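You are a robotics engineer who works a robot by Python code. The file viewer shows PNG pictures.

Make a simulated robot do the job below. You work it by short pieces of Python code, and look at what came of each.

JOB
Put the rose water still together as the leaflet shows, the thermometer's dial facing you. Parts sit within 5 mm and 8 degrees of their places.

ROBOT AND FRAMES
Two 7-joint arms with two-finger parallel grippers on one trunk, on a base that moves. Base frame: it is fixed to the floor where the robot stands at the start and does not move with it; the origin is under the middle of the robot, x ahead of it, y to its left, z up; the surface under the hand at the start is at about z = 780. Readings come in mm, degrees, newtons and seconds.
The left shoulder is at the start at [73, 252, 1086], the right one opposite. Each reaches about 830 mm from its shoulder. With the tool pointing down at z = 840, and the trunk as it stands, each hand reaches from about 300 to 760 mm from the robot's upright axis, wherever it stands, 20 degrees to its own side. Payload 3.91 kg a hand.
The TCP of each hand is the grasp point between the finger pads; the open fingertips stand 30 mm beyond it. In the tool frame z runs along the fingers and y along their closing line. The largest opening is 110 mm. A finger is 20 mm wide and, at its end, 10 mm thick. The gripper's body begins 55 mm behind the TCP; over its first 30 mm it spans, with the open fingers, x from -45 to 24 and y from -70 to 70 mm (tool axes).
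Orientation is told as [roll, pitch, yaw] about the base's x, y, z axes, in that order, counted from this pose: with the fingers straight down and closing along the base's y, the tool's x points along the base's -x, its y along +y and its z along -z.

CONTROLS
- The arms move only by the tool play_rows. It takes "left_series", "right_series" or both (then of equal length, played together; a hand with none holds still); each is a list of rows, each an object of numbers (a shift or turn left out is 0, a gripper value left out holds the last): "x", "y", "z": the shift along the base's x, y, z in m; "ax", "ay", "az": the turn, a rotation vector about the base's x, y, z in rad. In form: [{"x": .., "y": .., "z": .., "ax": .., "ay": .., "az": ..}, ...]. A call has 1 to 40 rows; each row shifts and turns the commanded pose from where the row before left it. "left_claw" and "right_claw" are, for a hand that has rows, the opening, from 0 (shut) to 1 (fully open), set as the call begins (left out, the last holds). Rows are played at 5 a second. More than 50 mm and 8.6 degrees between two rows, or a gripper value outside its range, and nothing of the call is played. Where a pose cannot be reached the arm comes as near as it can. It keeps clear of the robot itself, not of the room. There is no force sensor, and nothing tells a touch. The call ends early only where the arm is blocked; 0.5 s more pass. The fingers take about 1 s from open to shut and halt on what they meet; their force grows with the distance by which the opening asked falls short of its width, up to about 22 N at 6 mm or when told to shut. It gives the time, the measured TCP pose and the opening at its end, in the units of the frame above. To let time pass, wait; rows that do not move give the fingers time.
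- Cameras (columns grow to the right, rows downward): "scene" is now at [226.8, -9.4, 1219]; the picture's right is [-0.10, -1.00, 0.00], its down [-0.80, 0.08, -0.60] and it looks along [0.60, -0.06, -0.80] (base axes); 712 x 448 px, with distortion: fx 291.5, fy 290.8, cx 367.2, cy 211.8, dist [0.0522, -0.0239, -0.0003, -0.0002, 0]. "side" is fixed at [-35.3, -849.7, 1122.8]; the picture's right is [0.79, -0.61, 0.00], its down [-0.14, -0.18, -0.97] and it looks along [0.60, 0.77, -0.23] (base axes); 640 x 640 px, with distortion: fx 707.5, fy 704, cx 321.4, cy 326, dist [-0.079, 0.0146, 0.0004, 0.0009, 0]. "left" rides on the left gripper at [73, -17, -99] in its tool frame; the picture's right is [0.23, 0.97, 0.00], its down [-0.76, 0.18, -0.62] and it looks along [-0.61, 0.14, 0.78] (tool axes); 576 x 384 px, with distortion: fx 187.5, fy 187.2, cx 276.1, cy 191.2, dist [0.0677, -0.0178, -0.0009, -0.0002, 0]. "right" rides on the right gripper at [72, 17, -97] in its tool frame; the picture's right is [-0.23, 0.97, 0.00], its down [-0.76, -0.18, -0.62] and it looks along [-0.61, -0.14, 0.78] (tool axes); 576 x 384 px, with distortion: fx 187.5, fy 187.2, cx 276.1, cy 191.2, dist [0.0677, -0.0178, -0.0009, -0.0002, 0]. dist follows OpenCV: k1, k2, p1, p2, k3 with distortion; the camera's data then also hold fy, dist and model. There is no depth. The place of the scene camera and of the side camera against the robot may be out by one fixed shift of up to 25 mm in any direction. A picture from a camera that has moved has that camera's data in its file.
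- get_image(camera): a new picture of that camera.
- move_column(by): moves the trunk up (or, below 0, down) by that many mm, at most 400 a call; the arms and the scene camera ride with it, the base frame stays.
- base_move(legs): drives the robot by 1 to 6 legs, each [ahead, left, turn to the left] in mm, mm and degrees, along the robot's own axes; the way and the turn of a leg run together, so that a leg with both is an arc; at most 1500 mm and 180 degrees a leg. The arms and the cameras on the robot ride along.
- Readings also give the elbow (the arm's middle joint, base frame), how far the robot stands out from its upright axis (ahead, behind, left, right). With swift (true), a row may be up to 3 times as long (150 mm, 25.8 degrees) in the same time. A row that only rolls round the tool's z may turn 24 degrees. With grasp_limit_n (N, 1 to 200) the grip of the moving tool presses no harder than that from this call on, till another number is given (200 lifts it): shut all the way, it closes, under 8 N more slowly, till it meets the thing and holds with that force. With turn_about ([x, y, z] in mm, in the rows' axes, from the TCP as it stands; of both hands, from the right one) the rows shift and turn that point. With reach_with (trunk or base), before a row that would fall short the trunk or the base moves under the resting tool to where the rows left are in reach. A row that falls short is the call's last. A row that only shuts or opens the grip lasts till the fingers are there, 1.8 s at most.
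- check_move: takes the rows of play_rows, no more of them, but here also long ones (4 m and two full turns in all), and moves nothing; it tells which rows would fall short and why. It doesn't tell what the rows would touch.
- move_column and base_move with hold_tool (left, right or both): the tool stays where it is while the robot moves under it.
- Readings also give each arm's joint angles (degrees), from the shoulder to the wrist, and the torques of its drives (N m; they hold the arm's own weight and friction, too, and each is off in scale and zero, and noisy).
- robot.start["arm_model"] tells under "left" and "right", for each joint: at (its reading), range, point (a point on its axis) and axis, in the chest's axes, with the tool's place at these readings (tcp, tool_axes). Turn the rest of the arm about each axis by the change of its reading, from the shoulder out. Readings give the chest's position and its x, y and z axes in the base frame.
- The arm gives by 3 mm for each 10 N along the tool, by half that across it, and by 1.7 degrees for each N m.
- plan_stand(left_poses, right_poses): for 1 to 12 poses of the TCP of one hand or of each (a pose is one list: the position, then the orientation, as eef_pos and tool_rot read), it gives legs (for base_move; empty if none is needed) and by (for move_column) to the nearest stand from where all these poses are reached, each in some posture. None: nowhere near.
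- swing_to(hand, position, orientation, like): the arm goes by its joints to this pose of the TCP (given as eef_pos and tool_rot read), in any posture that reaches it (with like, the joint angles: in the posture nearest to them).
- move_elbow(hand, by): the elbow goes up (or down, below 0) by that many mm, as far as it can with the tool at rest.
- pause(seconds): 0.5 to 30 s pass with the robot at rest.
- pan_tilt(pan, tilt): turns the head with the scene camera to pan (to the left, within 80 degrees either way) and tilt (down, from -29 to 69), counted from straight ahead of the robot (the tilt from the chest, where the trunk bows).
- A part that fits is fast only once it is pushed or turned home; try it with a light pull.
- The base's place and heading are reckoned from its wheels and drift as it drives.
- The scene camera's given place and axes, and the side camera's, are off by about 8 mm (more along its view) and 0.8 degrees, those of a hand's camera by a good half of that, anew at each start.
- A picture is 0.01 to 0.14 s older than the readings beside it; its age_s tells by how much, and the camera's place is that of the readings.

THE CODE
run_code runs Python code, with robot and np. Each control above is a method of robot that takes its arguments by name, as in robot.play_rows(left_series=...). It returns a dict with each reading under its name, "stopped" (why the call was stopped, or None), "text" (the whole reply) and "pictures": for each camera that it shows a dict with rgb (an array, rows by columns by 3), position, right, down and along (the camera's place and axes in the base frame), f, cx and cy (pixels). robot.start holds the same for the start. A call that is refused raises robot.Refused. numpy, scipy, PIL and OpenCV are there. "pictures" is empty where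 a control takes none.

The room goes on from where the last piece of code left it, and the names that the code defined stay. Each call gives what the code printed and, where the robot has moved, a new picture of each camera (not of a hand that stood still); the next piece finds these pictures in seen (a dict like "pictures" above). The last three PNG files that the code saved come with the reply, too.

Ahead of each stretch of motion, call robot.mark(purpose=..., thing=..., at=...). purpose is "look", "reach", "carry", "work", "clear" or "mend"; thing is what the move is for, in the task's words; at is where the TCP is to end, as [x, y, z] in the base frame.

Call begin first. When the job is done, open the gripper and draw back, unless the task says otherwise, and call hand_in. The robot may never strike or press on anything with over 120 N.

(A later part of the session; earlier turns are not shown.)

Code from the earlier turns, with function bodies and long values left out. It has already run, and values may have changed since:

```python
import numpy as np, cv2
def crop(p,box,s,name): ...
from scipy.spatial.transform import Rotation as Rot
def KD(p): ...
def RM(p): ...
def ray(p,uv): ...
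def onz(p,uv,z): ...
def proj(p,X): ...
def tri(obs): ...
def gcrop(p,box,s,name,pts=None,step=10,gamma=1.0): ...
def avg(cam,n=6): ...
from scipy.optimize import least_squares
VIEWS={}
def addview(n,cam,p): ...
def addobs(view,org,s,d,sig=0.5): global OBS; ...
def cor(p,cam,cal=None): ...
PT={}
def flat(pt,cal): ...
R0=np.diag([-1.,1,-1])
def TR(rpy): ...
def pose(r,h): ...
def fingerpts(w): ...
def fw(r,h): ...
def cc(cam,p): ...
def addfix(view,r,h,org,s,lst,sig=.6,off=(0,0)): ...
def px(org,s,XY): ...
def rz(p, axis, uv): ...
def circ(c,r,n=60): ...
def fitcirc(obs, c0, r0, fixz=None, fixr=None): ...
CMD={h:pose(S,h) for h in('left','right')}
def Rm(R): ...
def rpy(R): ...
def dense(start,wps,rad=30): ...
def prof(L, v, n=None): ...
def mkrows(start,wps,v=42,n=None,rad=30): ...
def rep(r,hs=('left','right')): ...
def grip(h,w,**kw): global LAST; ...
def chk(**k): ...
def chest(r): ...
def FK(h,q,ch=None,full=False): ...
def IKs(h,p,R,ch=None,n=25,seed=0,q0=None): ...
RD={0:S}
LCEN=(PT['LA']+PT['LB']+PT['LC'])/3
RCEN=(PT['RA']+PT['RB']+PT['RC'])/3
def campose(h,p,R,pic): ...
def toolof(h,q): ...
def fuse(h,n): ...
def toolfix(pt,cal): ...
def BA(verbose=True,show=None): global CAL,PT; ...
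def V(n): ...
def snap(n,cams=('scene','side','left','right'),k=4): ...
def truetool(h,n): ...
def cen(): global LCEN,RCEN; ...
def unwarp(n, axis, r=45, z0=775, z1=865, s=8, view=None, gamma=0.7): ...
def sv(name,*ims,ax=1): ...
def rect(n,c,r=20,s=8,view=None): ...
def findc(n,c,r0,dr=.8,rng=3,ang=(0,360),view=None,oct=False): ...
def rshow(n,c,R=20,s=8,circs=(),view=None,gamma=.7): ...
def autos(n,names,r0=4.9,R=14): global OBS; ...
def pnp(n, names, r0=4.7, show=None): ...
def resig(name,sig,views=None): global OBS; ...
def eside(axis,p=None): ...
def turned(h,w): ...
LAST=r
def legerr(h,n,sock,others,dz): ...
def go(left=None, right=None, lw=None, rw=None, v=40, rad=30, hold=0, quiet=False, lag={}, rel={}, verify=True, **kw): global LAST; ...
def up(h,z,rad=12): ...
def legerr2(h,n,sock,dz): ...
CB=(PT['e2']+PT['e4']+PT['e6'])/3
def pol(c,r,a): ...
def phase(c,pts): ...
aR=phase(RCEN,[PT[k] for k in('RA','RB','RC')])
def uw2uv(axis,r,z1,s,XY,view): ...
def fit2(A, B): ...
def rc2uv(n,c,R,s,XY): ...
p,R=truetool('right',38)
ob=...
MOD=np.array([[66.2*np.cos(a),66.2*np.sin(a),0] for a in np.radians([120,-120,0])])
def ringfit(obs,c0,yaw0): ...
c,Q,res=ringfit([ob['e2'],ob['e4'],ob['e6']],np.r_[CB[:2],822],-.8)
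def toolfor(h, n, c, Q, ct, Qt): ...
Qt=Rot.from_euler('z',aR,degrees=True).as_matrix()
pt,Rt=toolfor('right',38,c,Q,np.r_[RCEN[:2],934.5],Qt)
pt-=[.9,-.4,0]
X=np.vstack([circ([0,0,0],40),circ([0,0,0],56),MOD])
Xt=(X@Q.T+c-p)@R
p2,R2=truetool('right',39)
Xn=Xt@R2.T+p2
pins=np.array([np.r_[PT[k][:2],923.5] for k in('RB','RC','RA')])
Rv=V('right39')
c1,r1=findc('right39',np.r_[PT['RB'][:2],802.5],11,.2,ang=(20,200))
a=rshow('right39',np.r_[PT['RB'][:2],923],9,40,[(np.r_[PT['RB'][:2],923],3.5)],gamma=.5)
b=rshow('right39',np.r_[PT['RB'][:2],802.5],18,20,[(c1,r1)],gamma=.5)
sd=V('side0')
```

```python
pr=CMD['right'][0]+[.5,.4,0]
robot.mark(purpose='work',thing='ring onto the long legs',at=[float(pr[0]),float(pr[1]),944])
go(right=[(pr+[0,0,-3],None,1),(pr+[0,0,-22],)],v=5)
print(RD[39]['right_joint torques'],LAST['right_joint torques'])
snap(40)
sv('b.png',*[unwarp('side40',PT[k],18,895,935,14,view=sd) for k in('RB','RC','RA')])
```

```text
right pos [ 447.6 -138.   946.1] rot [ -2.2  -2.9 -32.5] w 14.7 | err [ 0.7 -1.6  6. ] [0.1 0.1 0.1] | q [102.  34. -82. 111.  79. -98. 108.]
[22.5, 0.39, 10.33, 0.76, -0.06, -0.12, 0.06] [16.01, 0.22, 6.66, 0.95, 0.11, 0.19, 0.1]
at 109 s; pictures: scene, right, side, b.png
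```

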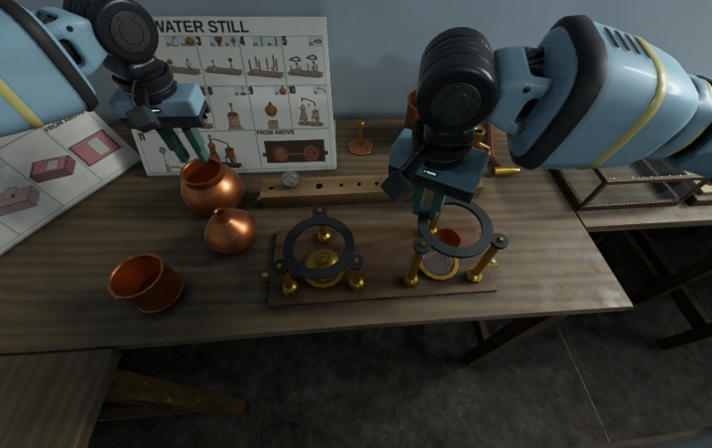

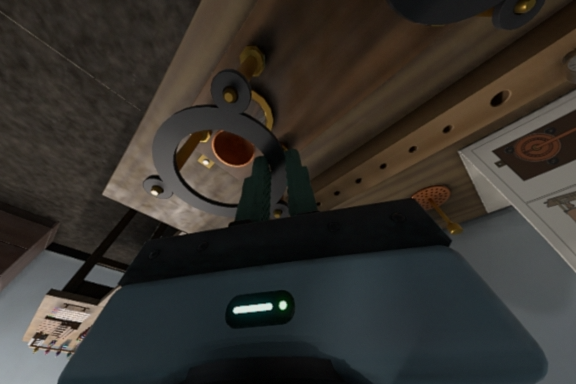

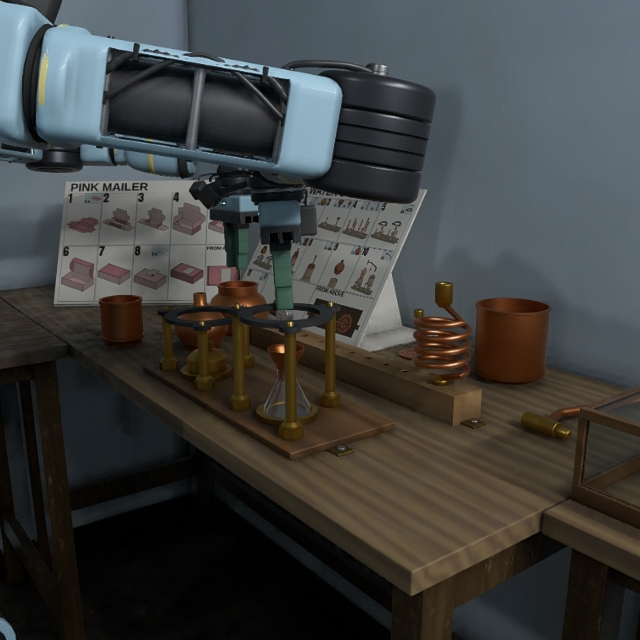

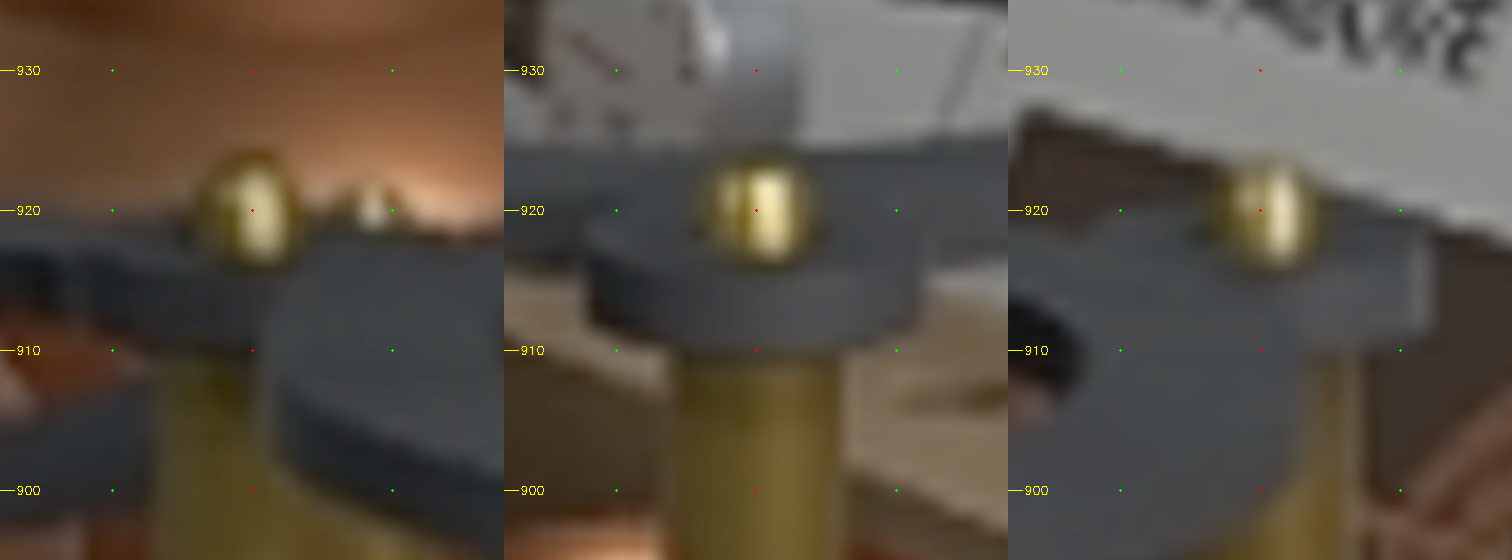

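```python
sc,sd=V('scene0'),V('side0')
bk=fitcirc([(sc,px((230,50),5,[(935,85),(975,40),(1050,30),(1150,52),(1203,105),(1170,155),(1090,170),(990,145)])),(sd,px((80,250),3,[(1187,160),(1413,176),(1300,144),(1300,197)]))],[785,-227,886],53); print('bucket',bk)
potrim=fitcirc([(sc,px((30,110),6,[(686,250),(760,160),(880,122),(960,130),(1003,175),(800,317),(720,298)])),(V('left0'),px((270,70),8,[(203,1165),(250,1092),(340,1063),(430,1085),(465,1140),(420,1228),(320,1255),(240,1230)])),(sd,px((90,265),7,[(889,140),(1177,134),(1030,111)]))],[610,250,868],38); print('pot',potrim)
BK=bk[0][:3]; PO=potrim[0][:3]
for v in('left6','left7','left17','left24'): print(v,findc(v,PO,37.3,.6,rng=3))
sv('a.png',unwarp('side0',BK,62,755,905,6),unwarp('side40',PO,62,755,905,6,view=sd))
sv('b.png',unwarp('left21',BK,62,745,905,5),unwarp('right35',BK,62,745,905,5),unwarp('left21',PO,62,745,905,5))
```

```text
bucket (array([ 788.1, -228.1,  886.2,   53.5]), np.float64(0.6135419211505173))
pot (array([614.6, 253.8, 867.3,  37.6]), np.float64(0.3976800723984622))
left6 (array([615.2, 254.4, 867.3]), np.float64(37.89996696157223))
left7 (array([616.7, 257.3, 867.3]), np.float64(37.2139511192496))
left17 (array([613.6, 253.6, 867.3]), np.float64(37.89898029894256))
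left24 (array([612.8, 254.3, 867.3]), np.float64(37.308578158638625))
at 109 s; pictures: a.png, b.png
```

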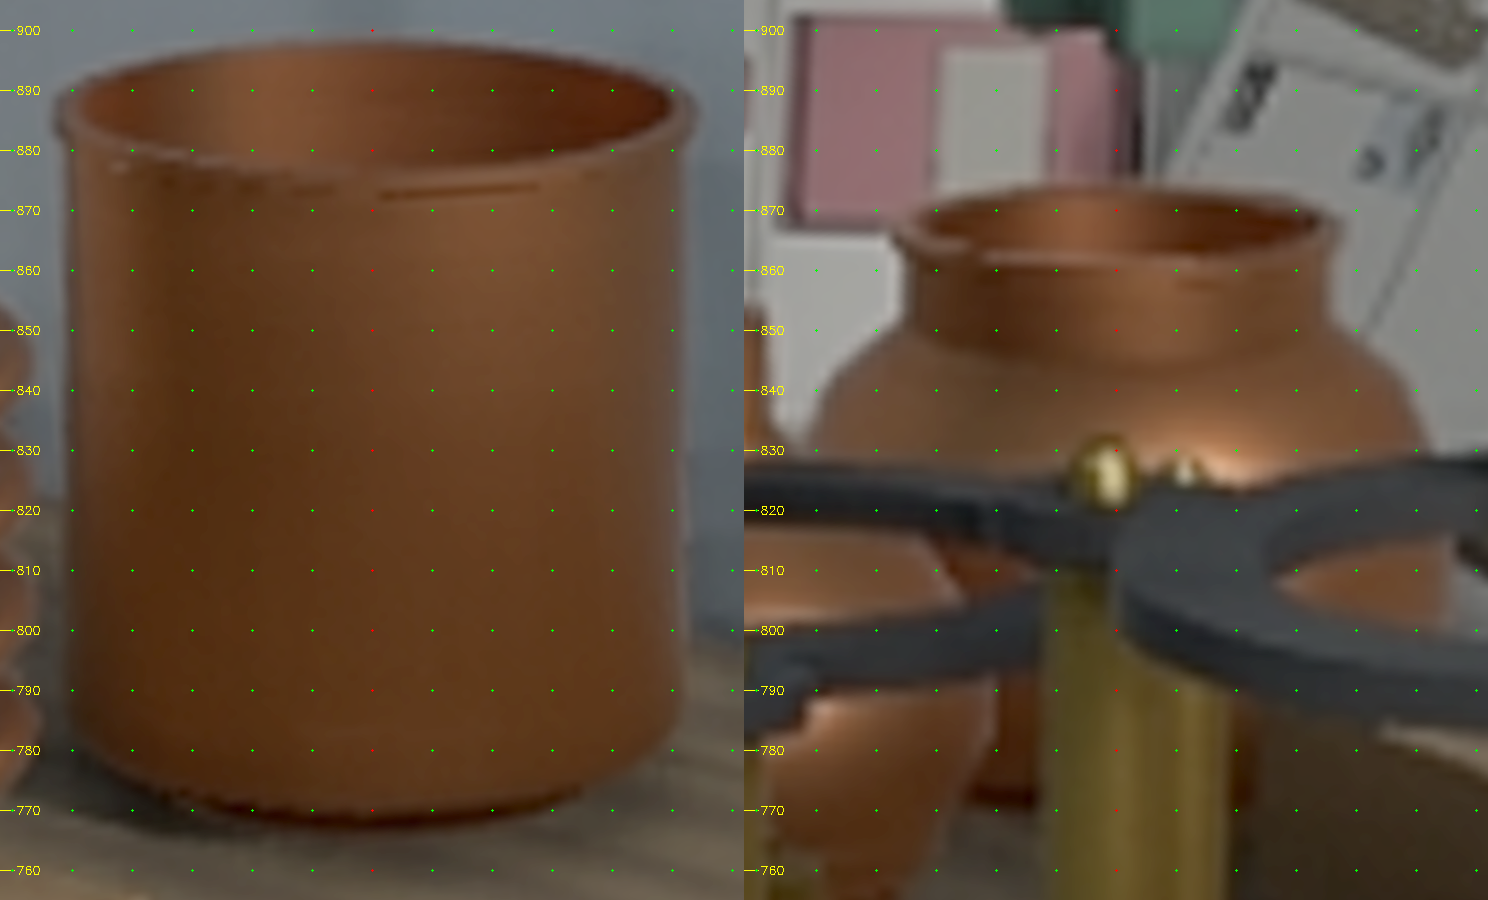

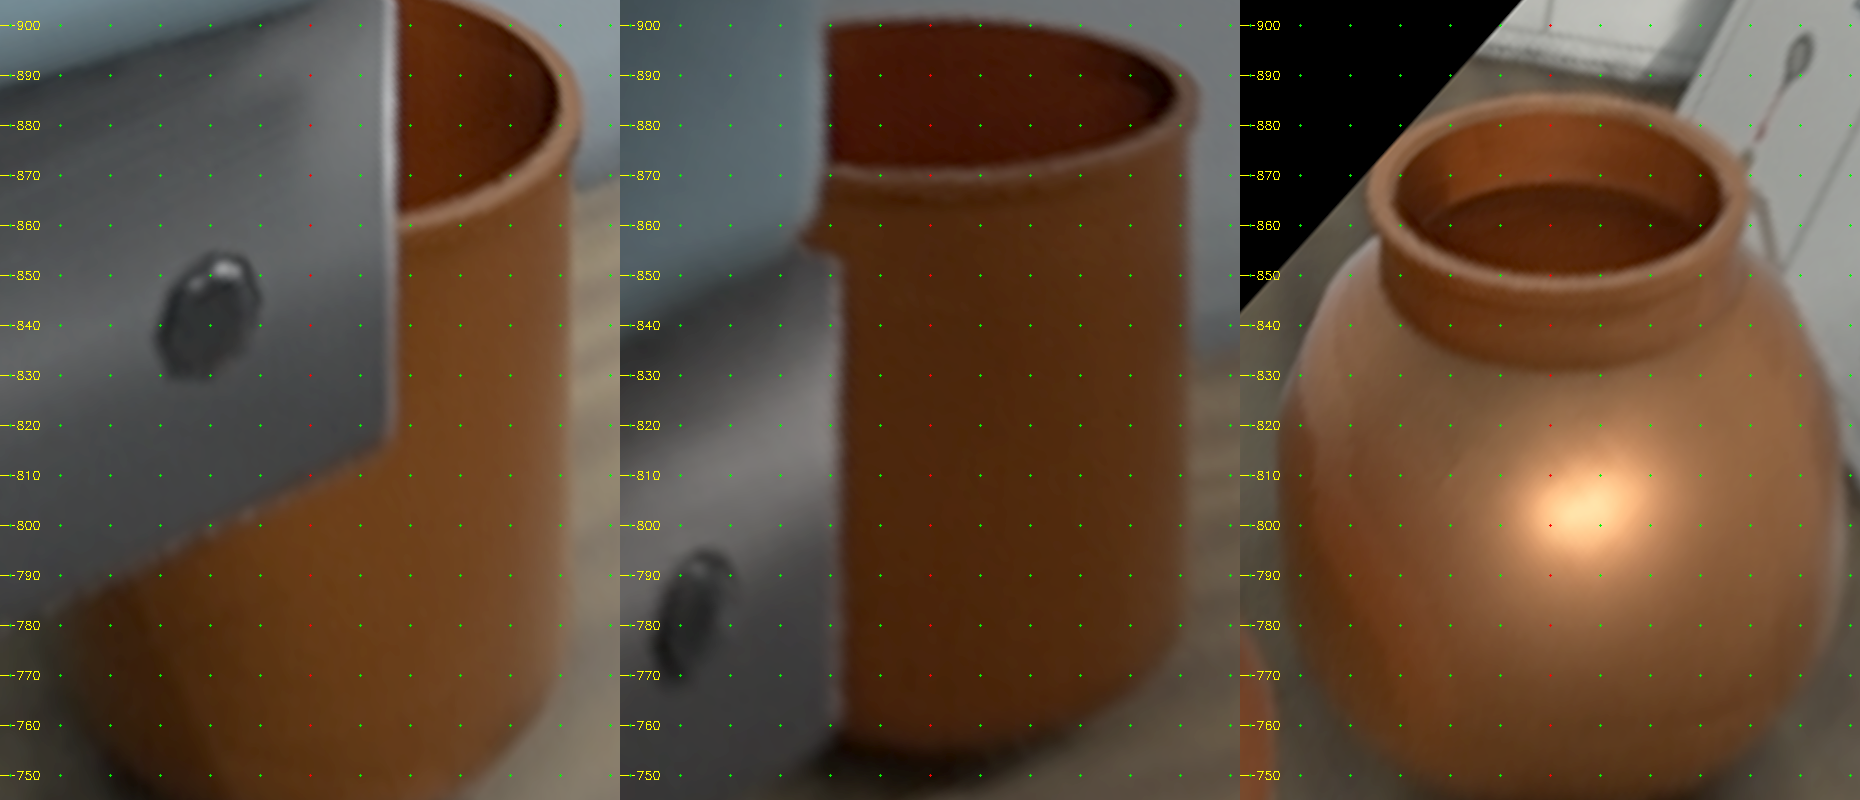

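```python
def TY(th,psi,roll=0): return Rot.from_euler('z',psi,degrees=True).as_matrix()@Rot.from_euler('y',-th,degrees=True).as_matrix()@R0@Rot.from_euler('z',roll,degrees=True).as_matrix()
Rb=TY(38,-12); print(Rb[:,2],rpy(Rb))
gb=np.r_[BK[:2],846.7]-19*Rb[:,2]; pre=gb-72*Rb[:,2]; print(gb,pre)
Rp=TY(38,45); pb=np.r_[RCEN[:2],846.7+133.5]-19*Rp[:,2]
print(chk(right=[up('right',1010),([620,-180,1020],TY(25,-12)),(pre,Rb),(gb,)]))
print(chk(right=[up('right',1010),([620,-180,1020],TY(25,-12)),(pre,Rb),(gb,),(gb+[-30,5,190],),(pb+[0,0,40],Rp),(pb,)]))
for p_,R_ in[(gb,Rb),(pb,Rp)]:
    o=IKs('right',p_,R_,n=1,q0=np.array(LAST['right_joint angles'])); print(o, FK('right',o[0][0],full=True)[2][[3,5]] if o else None)
print(chk(left=[([614,254,882],),([614,254,1010],),([426,31,1010],[0,0,-20]),([426,31,975],)]))
```

```text
[ 0.6 -0.1 -0.8] [ -0. -38. -12.]
[ 776.7 -225.7  861.7] [ 733.3 -216.5  918.4]
14 rows: every row is in reach
27 rows: every row is in reach
[(array([ 93.6,  10.9, -72. ,  33.9,  41.8, -51.5,  44.4]), np.float64(31.916897156215136), array([ 370.9, -286.8, 1067.6]))] [[ 370.9 -286.8 1067.6]
 [ 662.2 -201.4 1011.4]]
[(array([ 89.7,  67.3, -69.8, 139.6,  65.4, -61.6,  29. ]), np.float64(4.399692031150408), array([ 200.9, -548. , 1118.5]))] [[ 200.9 -548.  1118.5]
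 [ 331.7 -269.6 1144.9]]
14 rows: every row is in reach
at 109 s; pictures: scene, side
```

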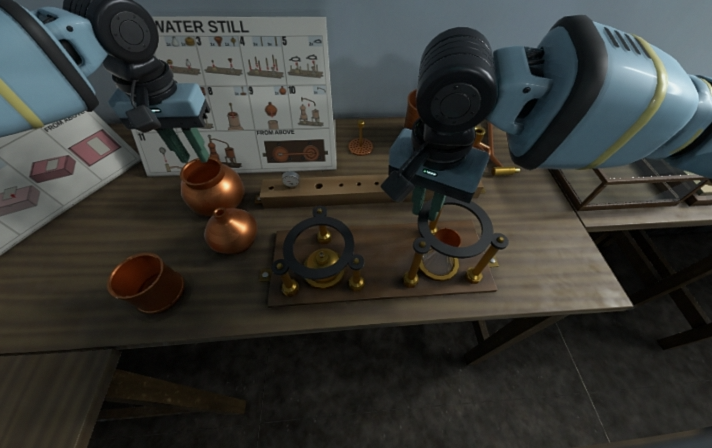

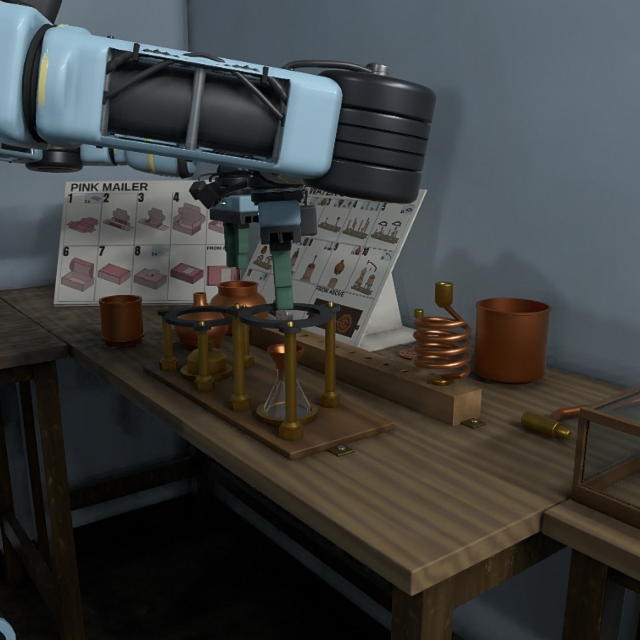

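```python
print(truetool('left',24)[0],CMD['left'][0])
robot.mark(purpose='reach',thing='cooler and pot',at=[float(v) for v in gb])
go(right=[up('right',1010),([620,-180,1020],TY(25,-12)),(pre,Rb)],left=[([613.3,254,925],None,3),([613.3,254,884],)],lw=92,rw=110,rel={'right':5},lag={'left':6},v=36)
snap(41)
c,r=findc('right41',BK,53.5,.5,rng=3,ang=(110,250)); print(c,r)
gcrop(VIEWS['right41'][1],(150,40,420,240),6,'a.png',gamma=.6,pts=proj(V('right41'),np.vstack([circ(BK,53.5),circ(np.r_[BK[:2],785],51.4)])))
c,r=findc('left41',PO,37.5,.5,rng=3,ang=(110,250)); print(c,r,truetool('left',41)[0])
```

```text
[612.9 249.8 929.7] [612.5 251.  930. ]
left pos [613.5 254.3 884.2] rot [0.  0.  0.1] w 92.1 | err [0.2 0.3 0.2] [0.  0.  0.1] | q [100.  32. -83.  67.  80. -85.  35.]
right pos [ 732.6 -217.1  920.2] rot [ -0.1 -38.1 -11.9] w 110.0 | err [-0.7 -0.6  1.8] [-0.1 -0.1  0. ] | q [103.  24. -89.  64.  49. -61.  62.]
[ 788.8 -227.3  886.2] 53.999769489200034
[613.9 254.4 867.3] 37.99788620283955 [612.3 254.1 884.2]
at 113 s; pictures: scene, right, left, side, a.png
```

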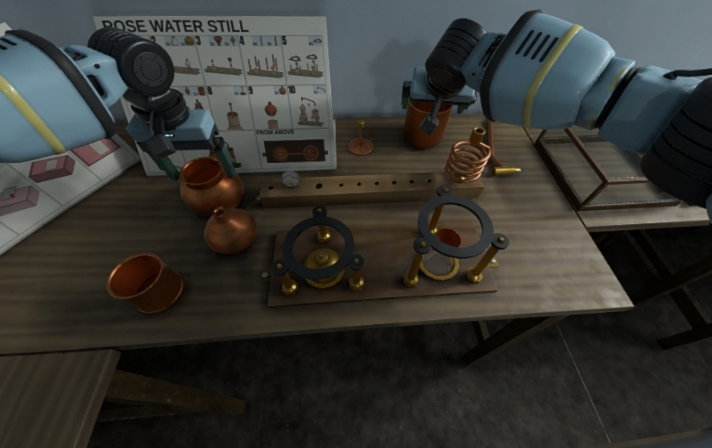

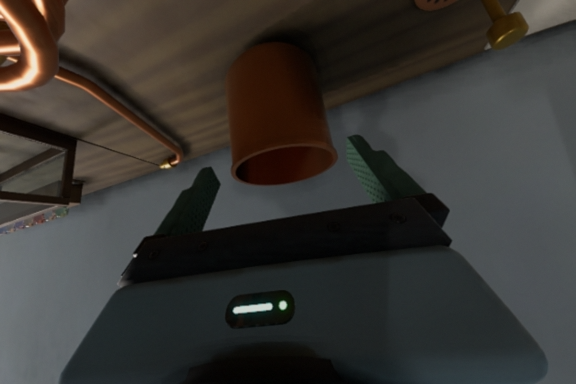

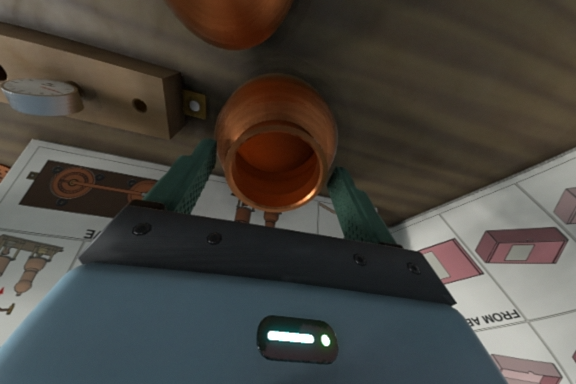

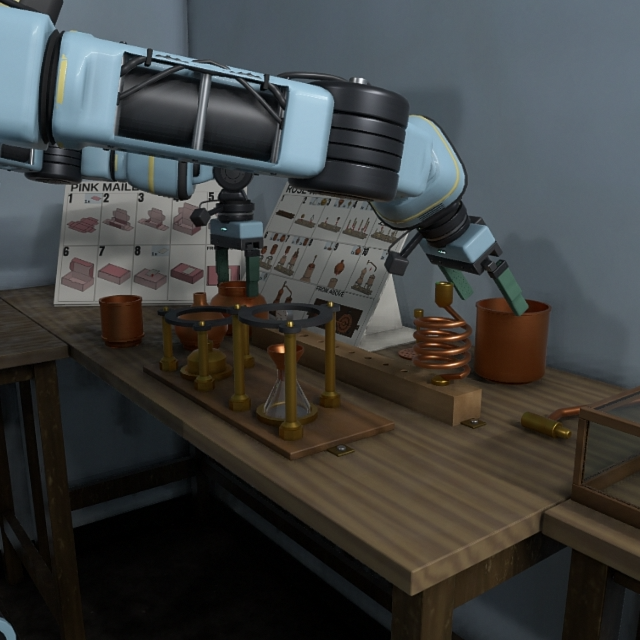

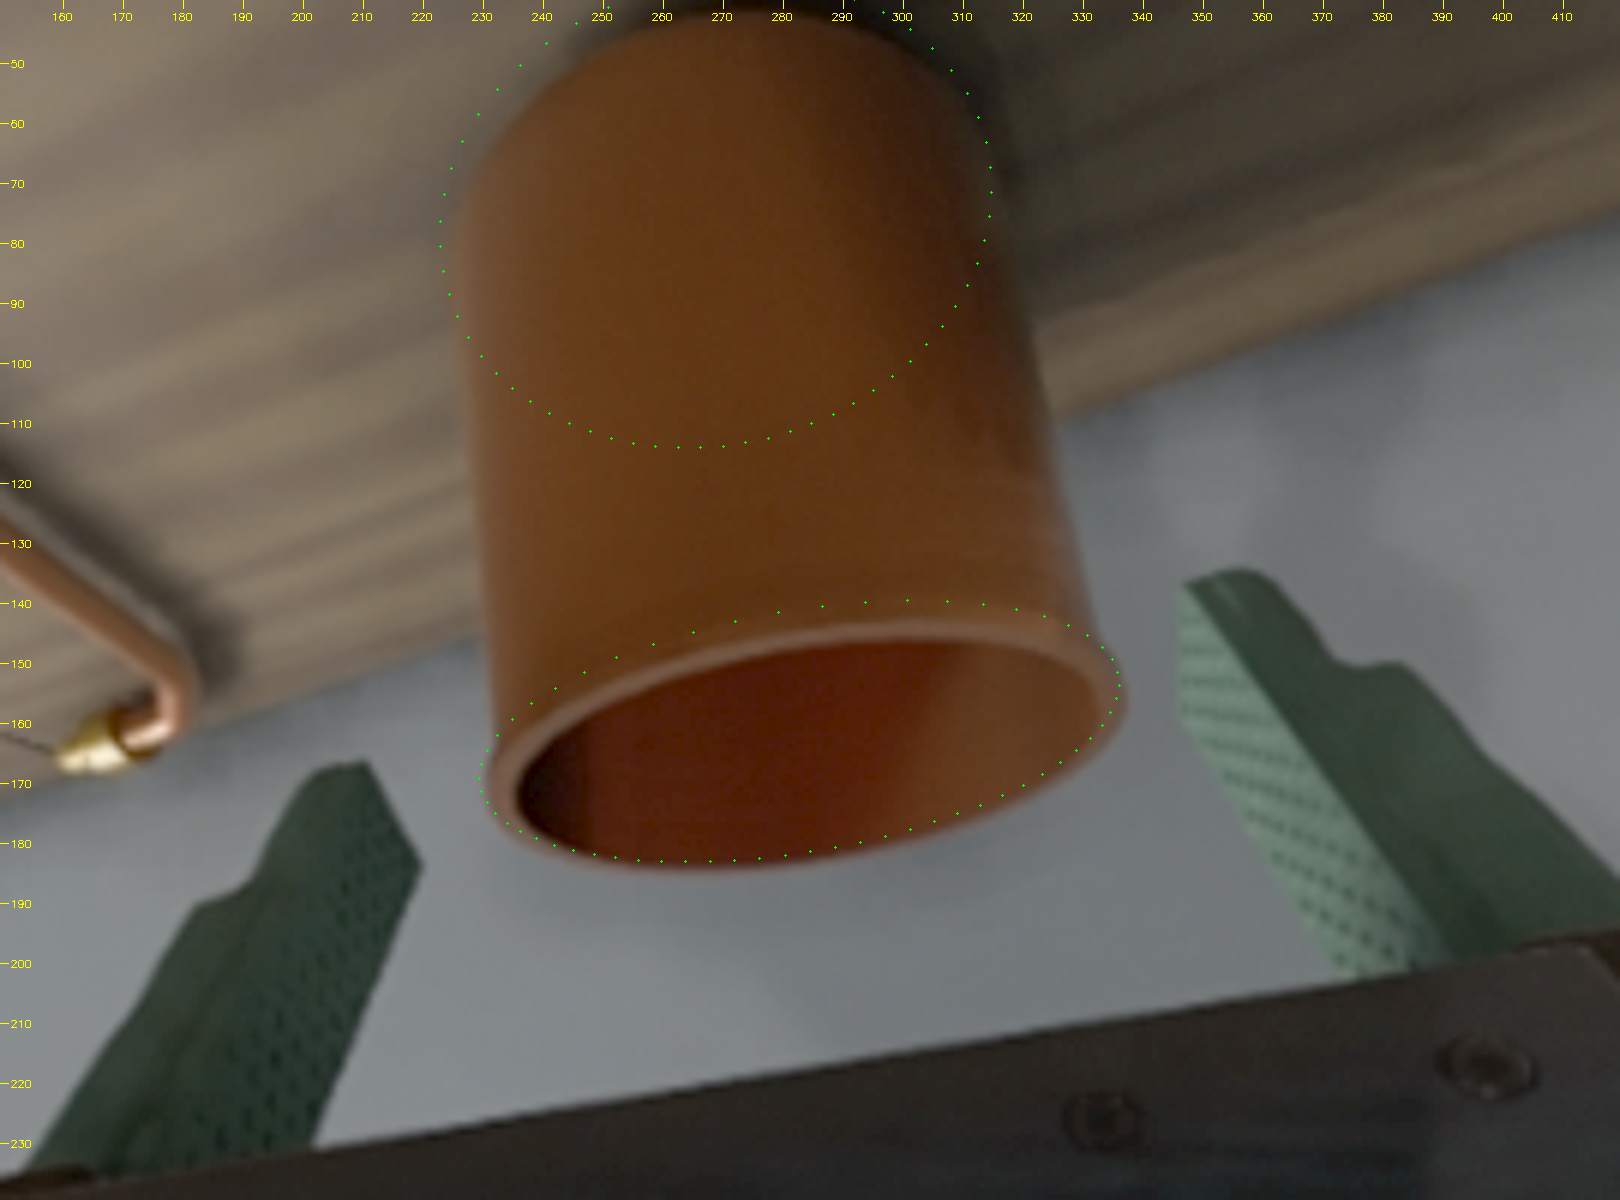

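```python
sh=1.0*Rb[:,1]+[0.5,0,0]
go(right=[(pre+sh+8*Rb[:,2],None,2),(gb+sh,)],left=[(CMD['left'][0]+[1,0,0],)],v=16)
snap(42,('right','side'))
r=robot.play_rows(left_series=[dict(x=0.)],right_series=[dict(x=0.)],left_claw=0,right_claw=0); LAST=r; rep(r)
snap(43)
sv('a.png',gcrop(VIEWS['right42'][1],(150,20,420,250),3.2,None,gamma=.6),gcrop(VIEWS['right43'][1],(150,20,420,250),3.2,None,gamma=.6))
gcrop(VIEWS['side43'][1],(390,200,570,400),5,'b.png',gamma=.6)
```

```text
left pos [614.9 254.3 885.1] rot [0. 0. 0.] w 92.1 | err [0.6 0.3 1.1] [ 0.  0. -0.] | q [100.  32. -83.  67.  80. -85.  35.]
right pos [ 779.2 -224.6  861.6] rot [ -0.1 -38.2 -11.8] w 110.0 | err [ 1.8  0.1 -0.1] [-0.1 -0.2  0.1] | q [ 98.  11. -86.  33.  53. -48.  48.]
left pos [614.9 254.4 885.1] rot [-0.1  0.   0.1] w 74.8 | err [0.6 0.4 1.1] [-0.1 -0.   0.1] | q [100.  32. -83.  67.  80. -85.  35.]
right pos [ 779.2 -224.8  861.5] rot [ -0.1 -38.2 -11.9] w 104.2 | err [ 1.8 -0.1 -0.2] [-0.1 -0.2  0. ] | q [ 98.  11. -86.  33.  53. -48.  48.]
at 116 s; pictures: scene, right, left, side, a.png, b.png
```

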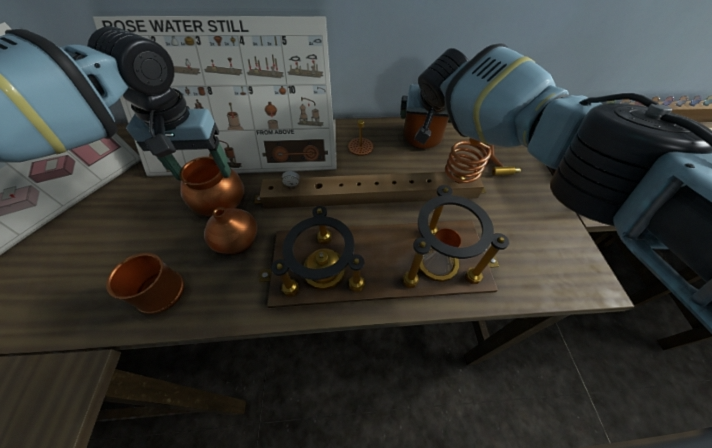

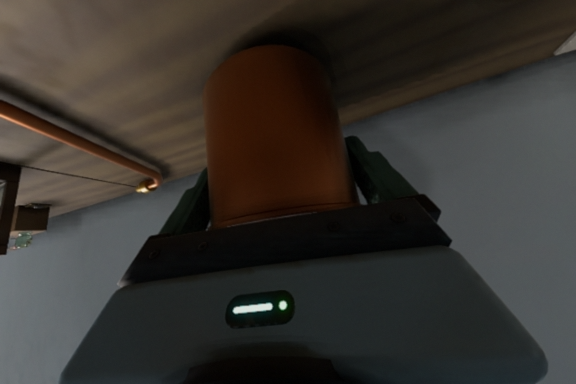

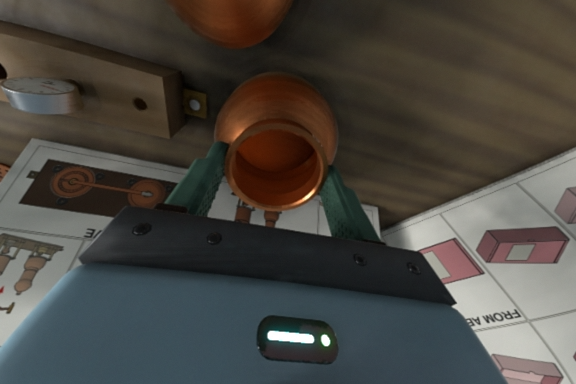

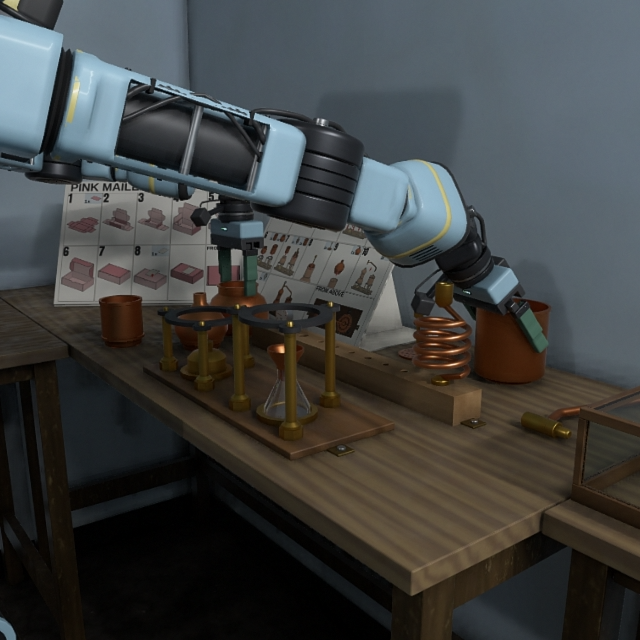

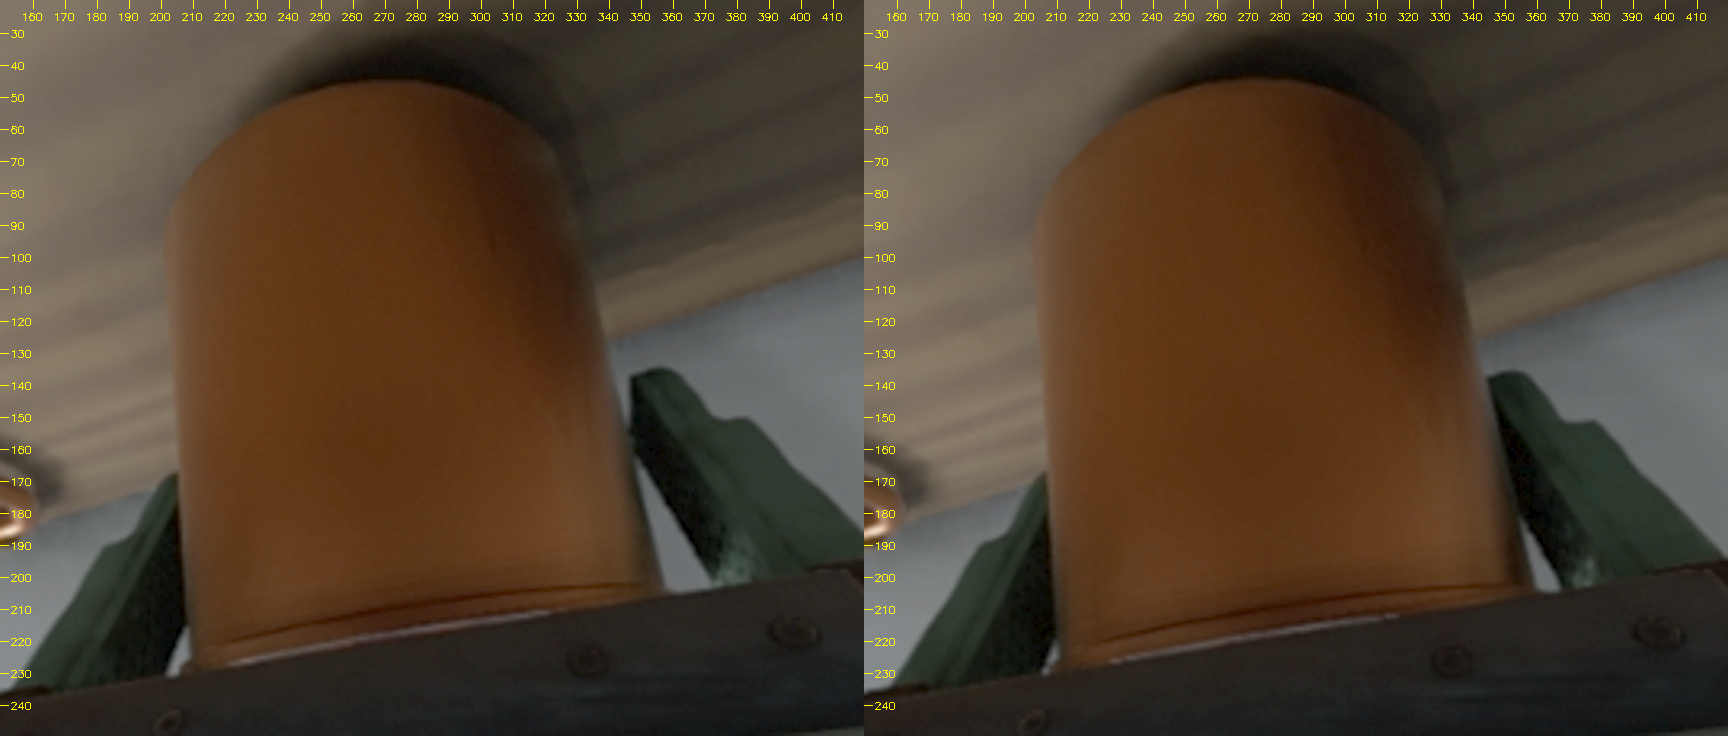

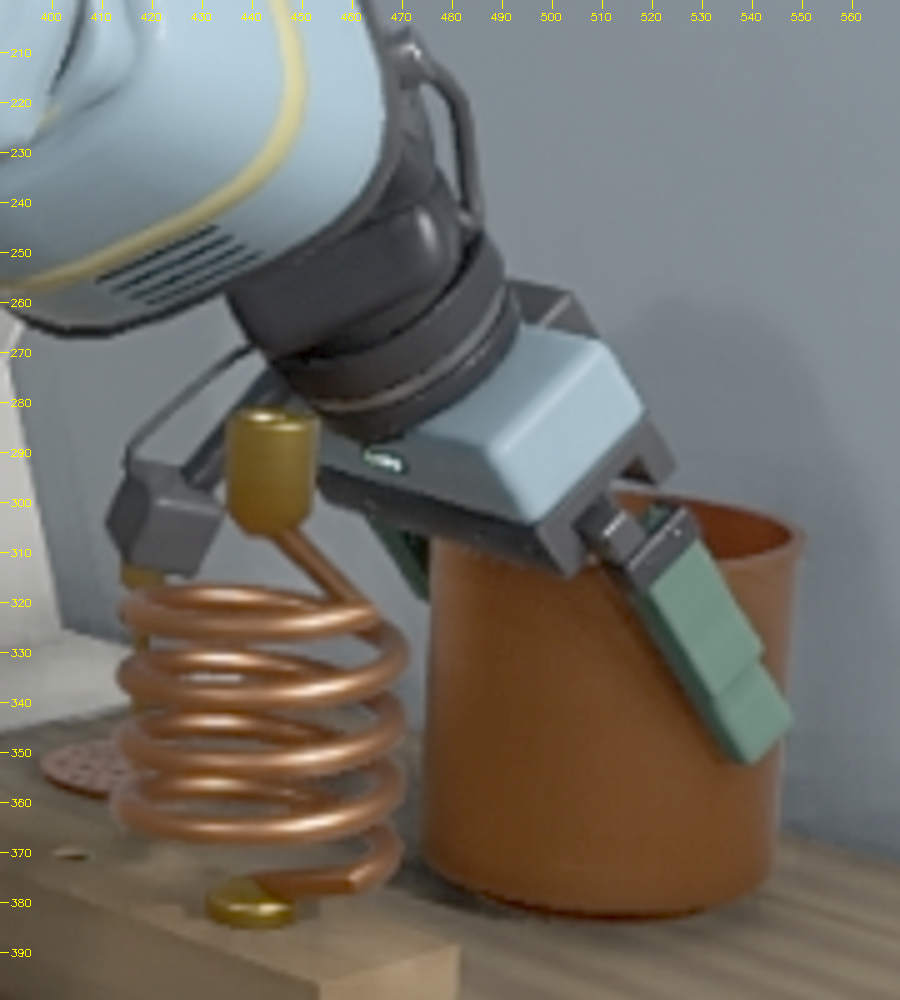

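```python
robot.mark(purpose='carry',thing='cooler and pot',at=[float(v) for v in pb])
go(right=[(CMD['right'][0]+[-10,2,75],)],left=[(CMD['left'][0]+[0,0,75],)],v=22)
print(RD[43]['right_joint torques'],LAST['right_joint torques'],RD[43]['left_joint torques'],LAST['left_joint torques'])
snap(44)
sv('a.png',gcrop(VIEWS['right44'][1],(150,20,420,250),3.2,None,gamma=.6),gcrop(VIEWS['left44'][1],(190,50,370,230),4,None,gamma=.6))
sd=V('side0'); sv('b.png',unwarp('side44',BK+[-10,2,0],62,835,975,6,view=sd),unwarp('side44',PO,62,835,975,6,view=sd))
```

```text
left pos [614.7 253.5 959.1] rot [-0.1  0.   0. ] w 74.8 | err [ 0.4 -0.5  0.1] [-0.1 -0.  -0. ] | q [106.  33. -80.  70.  82. -93.  36.]
right pos [ 766.9 -224.2  936.3] rot [ -0.1 -38.1 -12. ] w 104.2 | err [-0.5 -1.5 -0.4] [-0.1 -0.1 -0.1] | q [104.  19. -87.  50.  53. -58.  53.]
[29.96, -0.22, 5.2, 0.44, -0.28, 0.25, 0.05] [32.82, -0.04, 9.36, 0.69, -0.51, 0.48, 0.14] [20.91, 4.38, 5.84, 3.47, -0.08, 0.06, -0.08] [22.76, 3.36, 6.91, 3.25, -0.09, 0.07, -0.06]
at 117 s; pictures: scene, right, left, side, a.png, b.png
```

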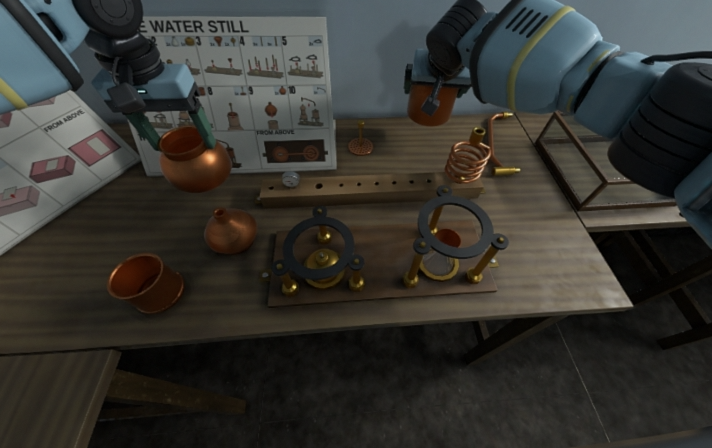

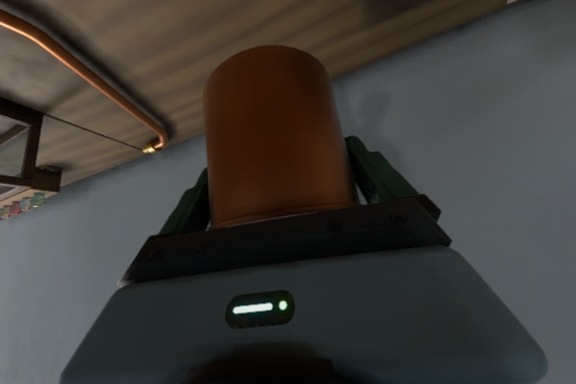

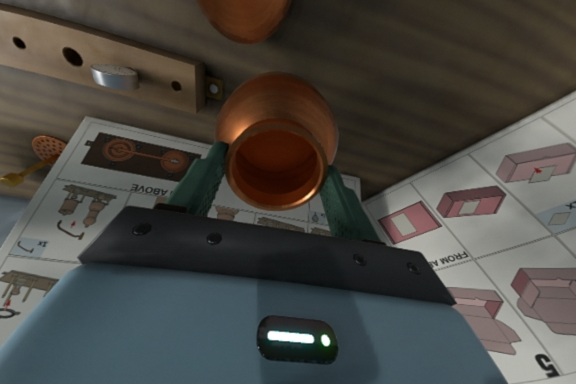

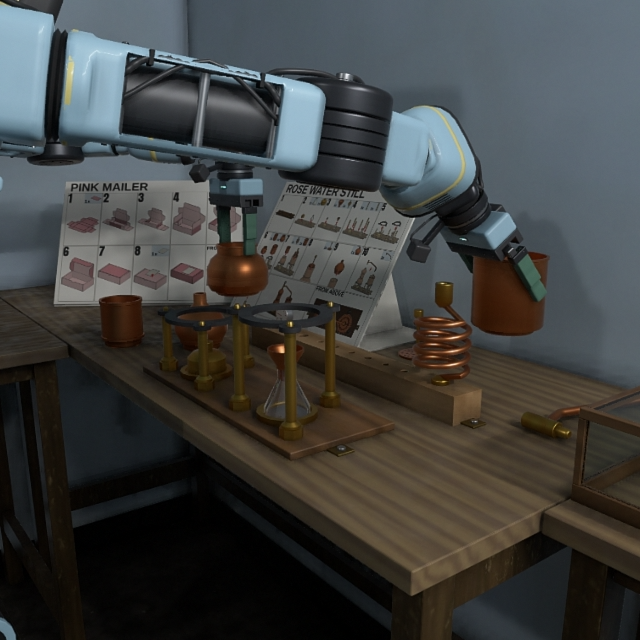

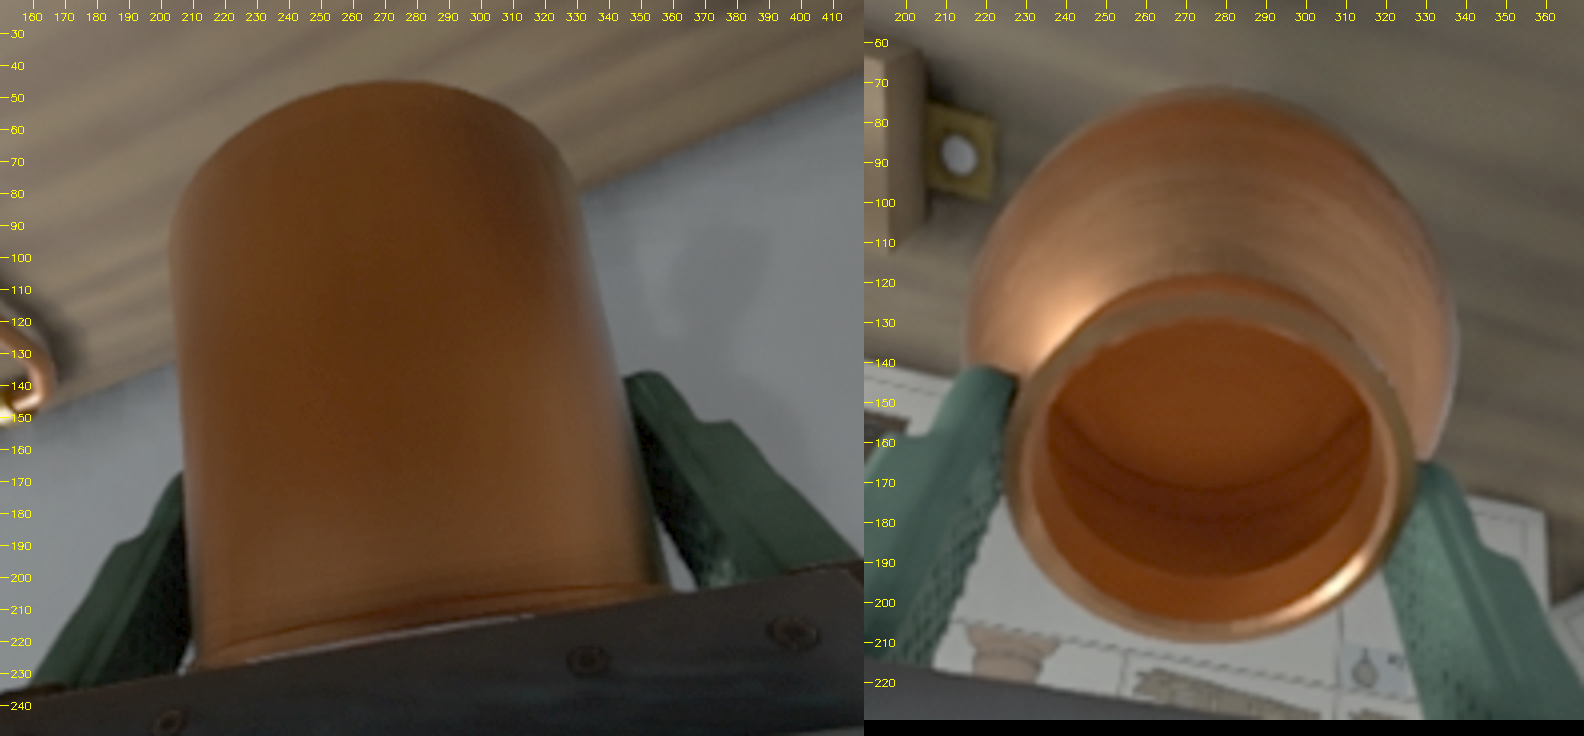

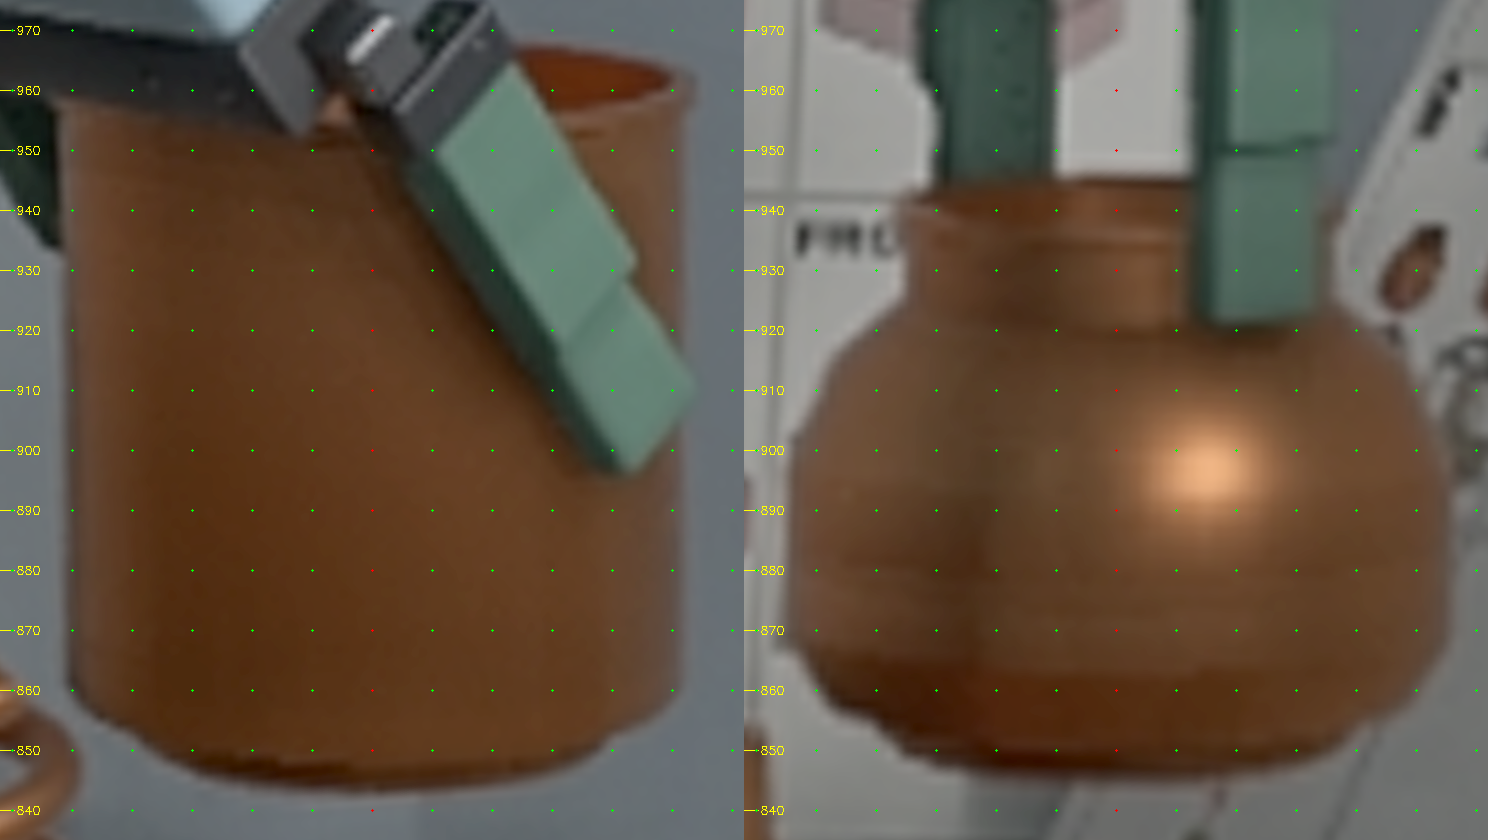

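```python
Rp=TY(38,45); pb=np.r_[RCEN[:2]-10*np.array([.707,.707])-[.8,-.4],1014]
pl=np.r_[LCEN[:2],996]
go(right=[([745,-218,1060],None,50),([560,-185,1062],TY(38,20),50),(np.r_[pb[:2],1045],Rp,25),(pb,)],left=[([605,245,1020],None,30),(np.r_[pl[:2],1020],[0,0,-20],20),(pl,)],v=32)
snap(45)
sd=V('side0'); sv('b.png',unwarp('side45',LCEN,72,860,990,6,view=sd),unwarp('side45',RCEN,72,900,1030,6,view=sd))
sv('a.png',unwarp('right45',RCEN,72,840,1000,6),rshow('left45',np.r_[LCEN[:2],877],85,5.5,[(np.r_[PT[k][:2],877],12) for k in('LA','LB','LC')]))
```

```text
left pos [425.1  29.8 998.1] rot [  0.2  -0.2 -19.8] w 74.8 | err [-0.6 -1.2  2.1] [ 0.1 -0.3  0.2] | q [109.  19. -81. 107.  87. -98.  67.]
right pos [ 415.1 -186.1 1013.2] rot [ -0.1 -37.8  45.2] w 104.0 | err [ 0.3 -0.8 -0.8] [-0.2  0.1  0.1] | q [107.  68. -84. 140.  70. -58.  31.]
at 121 s; pictures: scene, right, left, side, b.png, a.png
```

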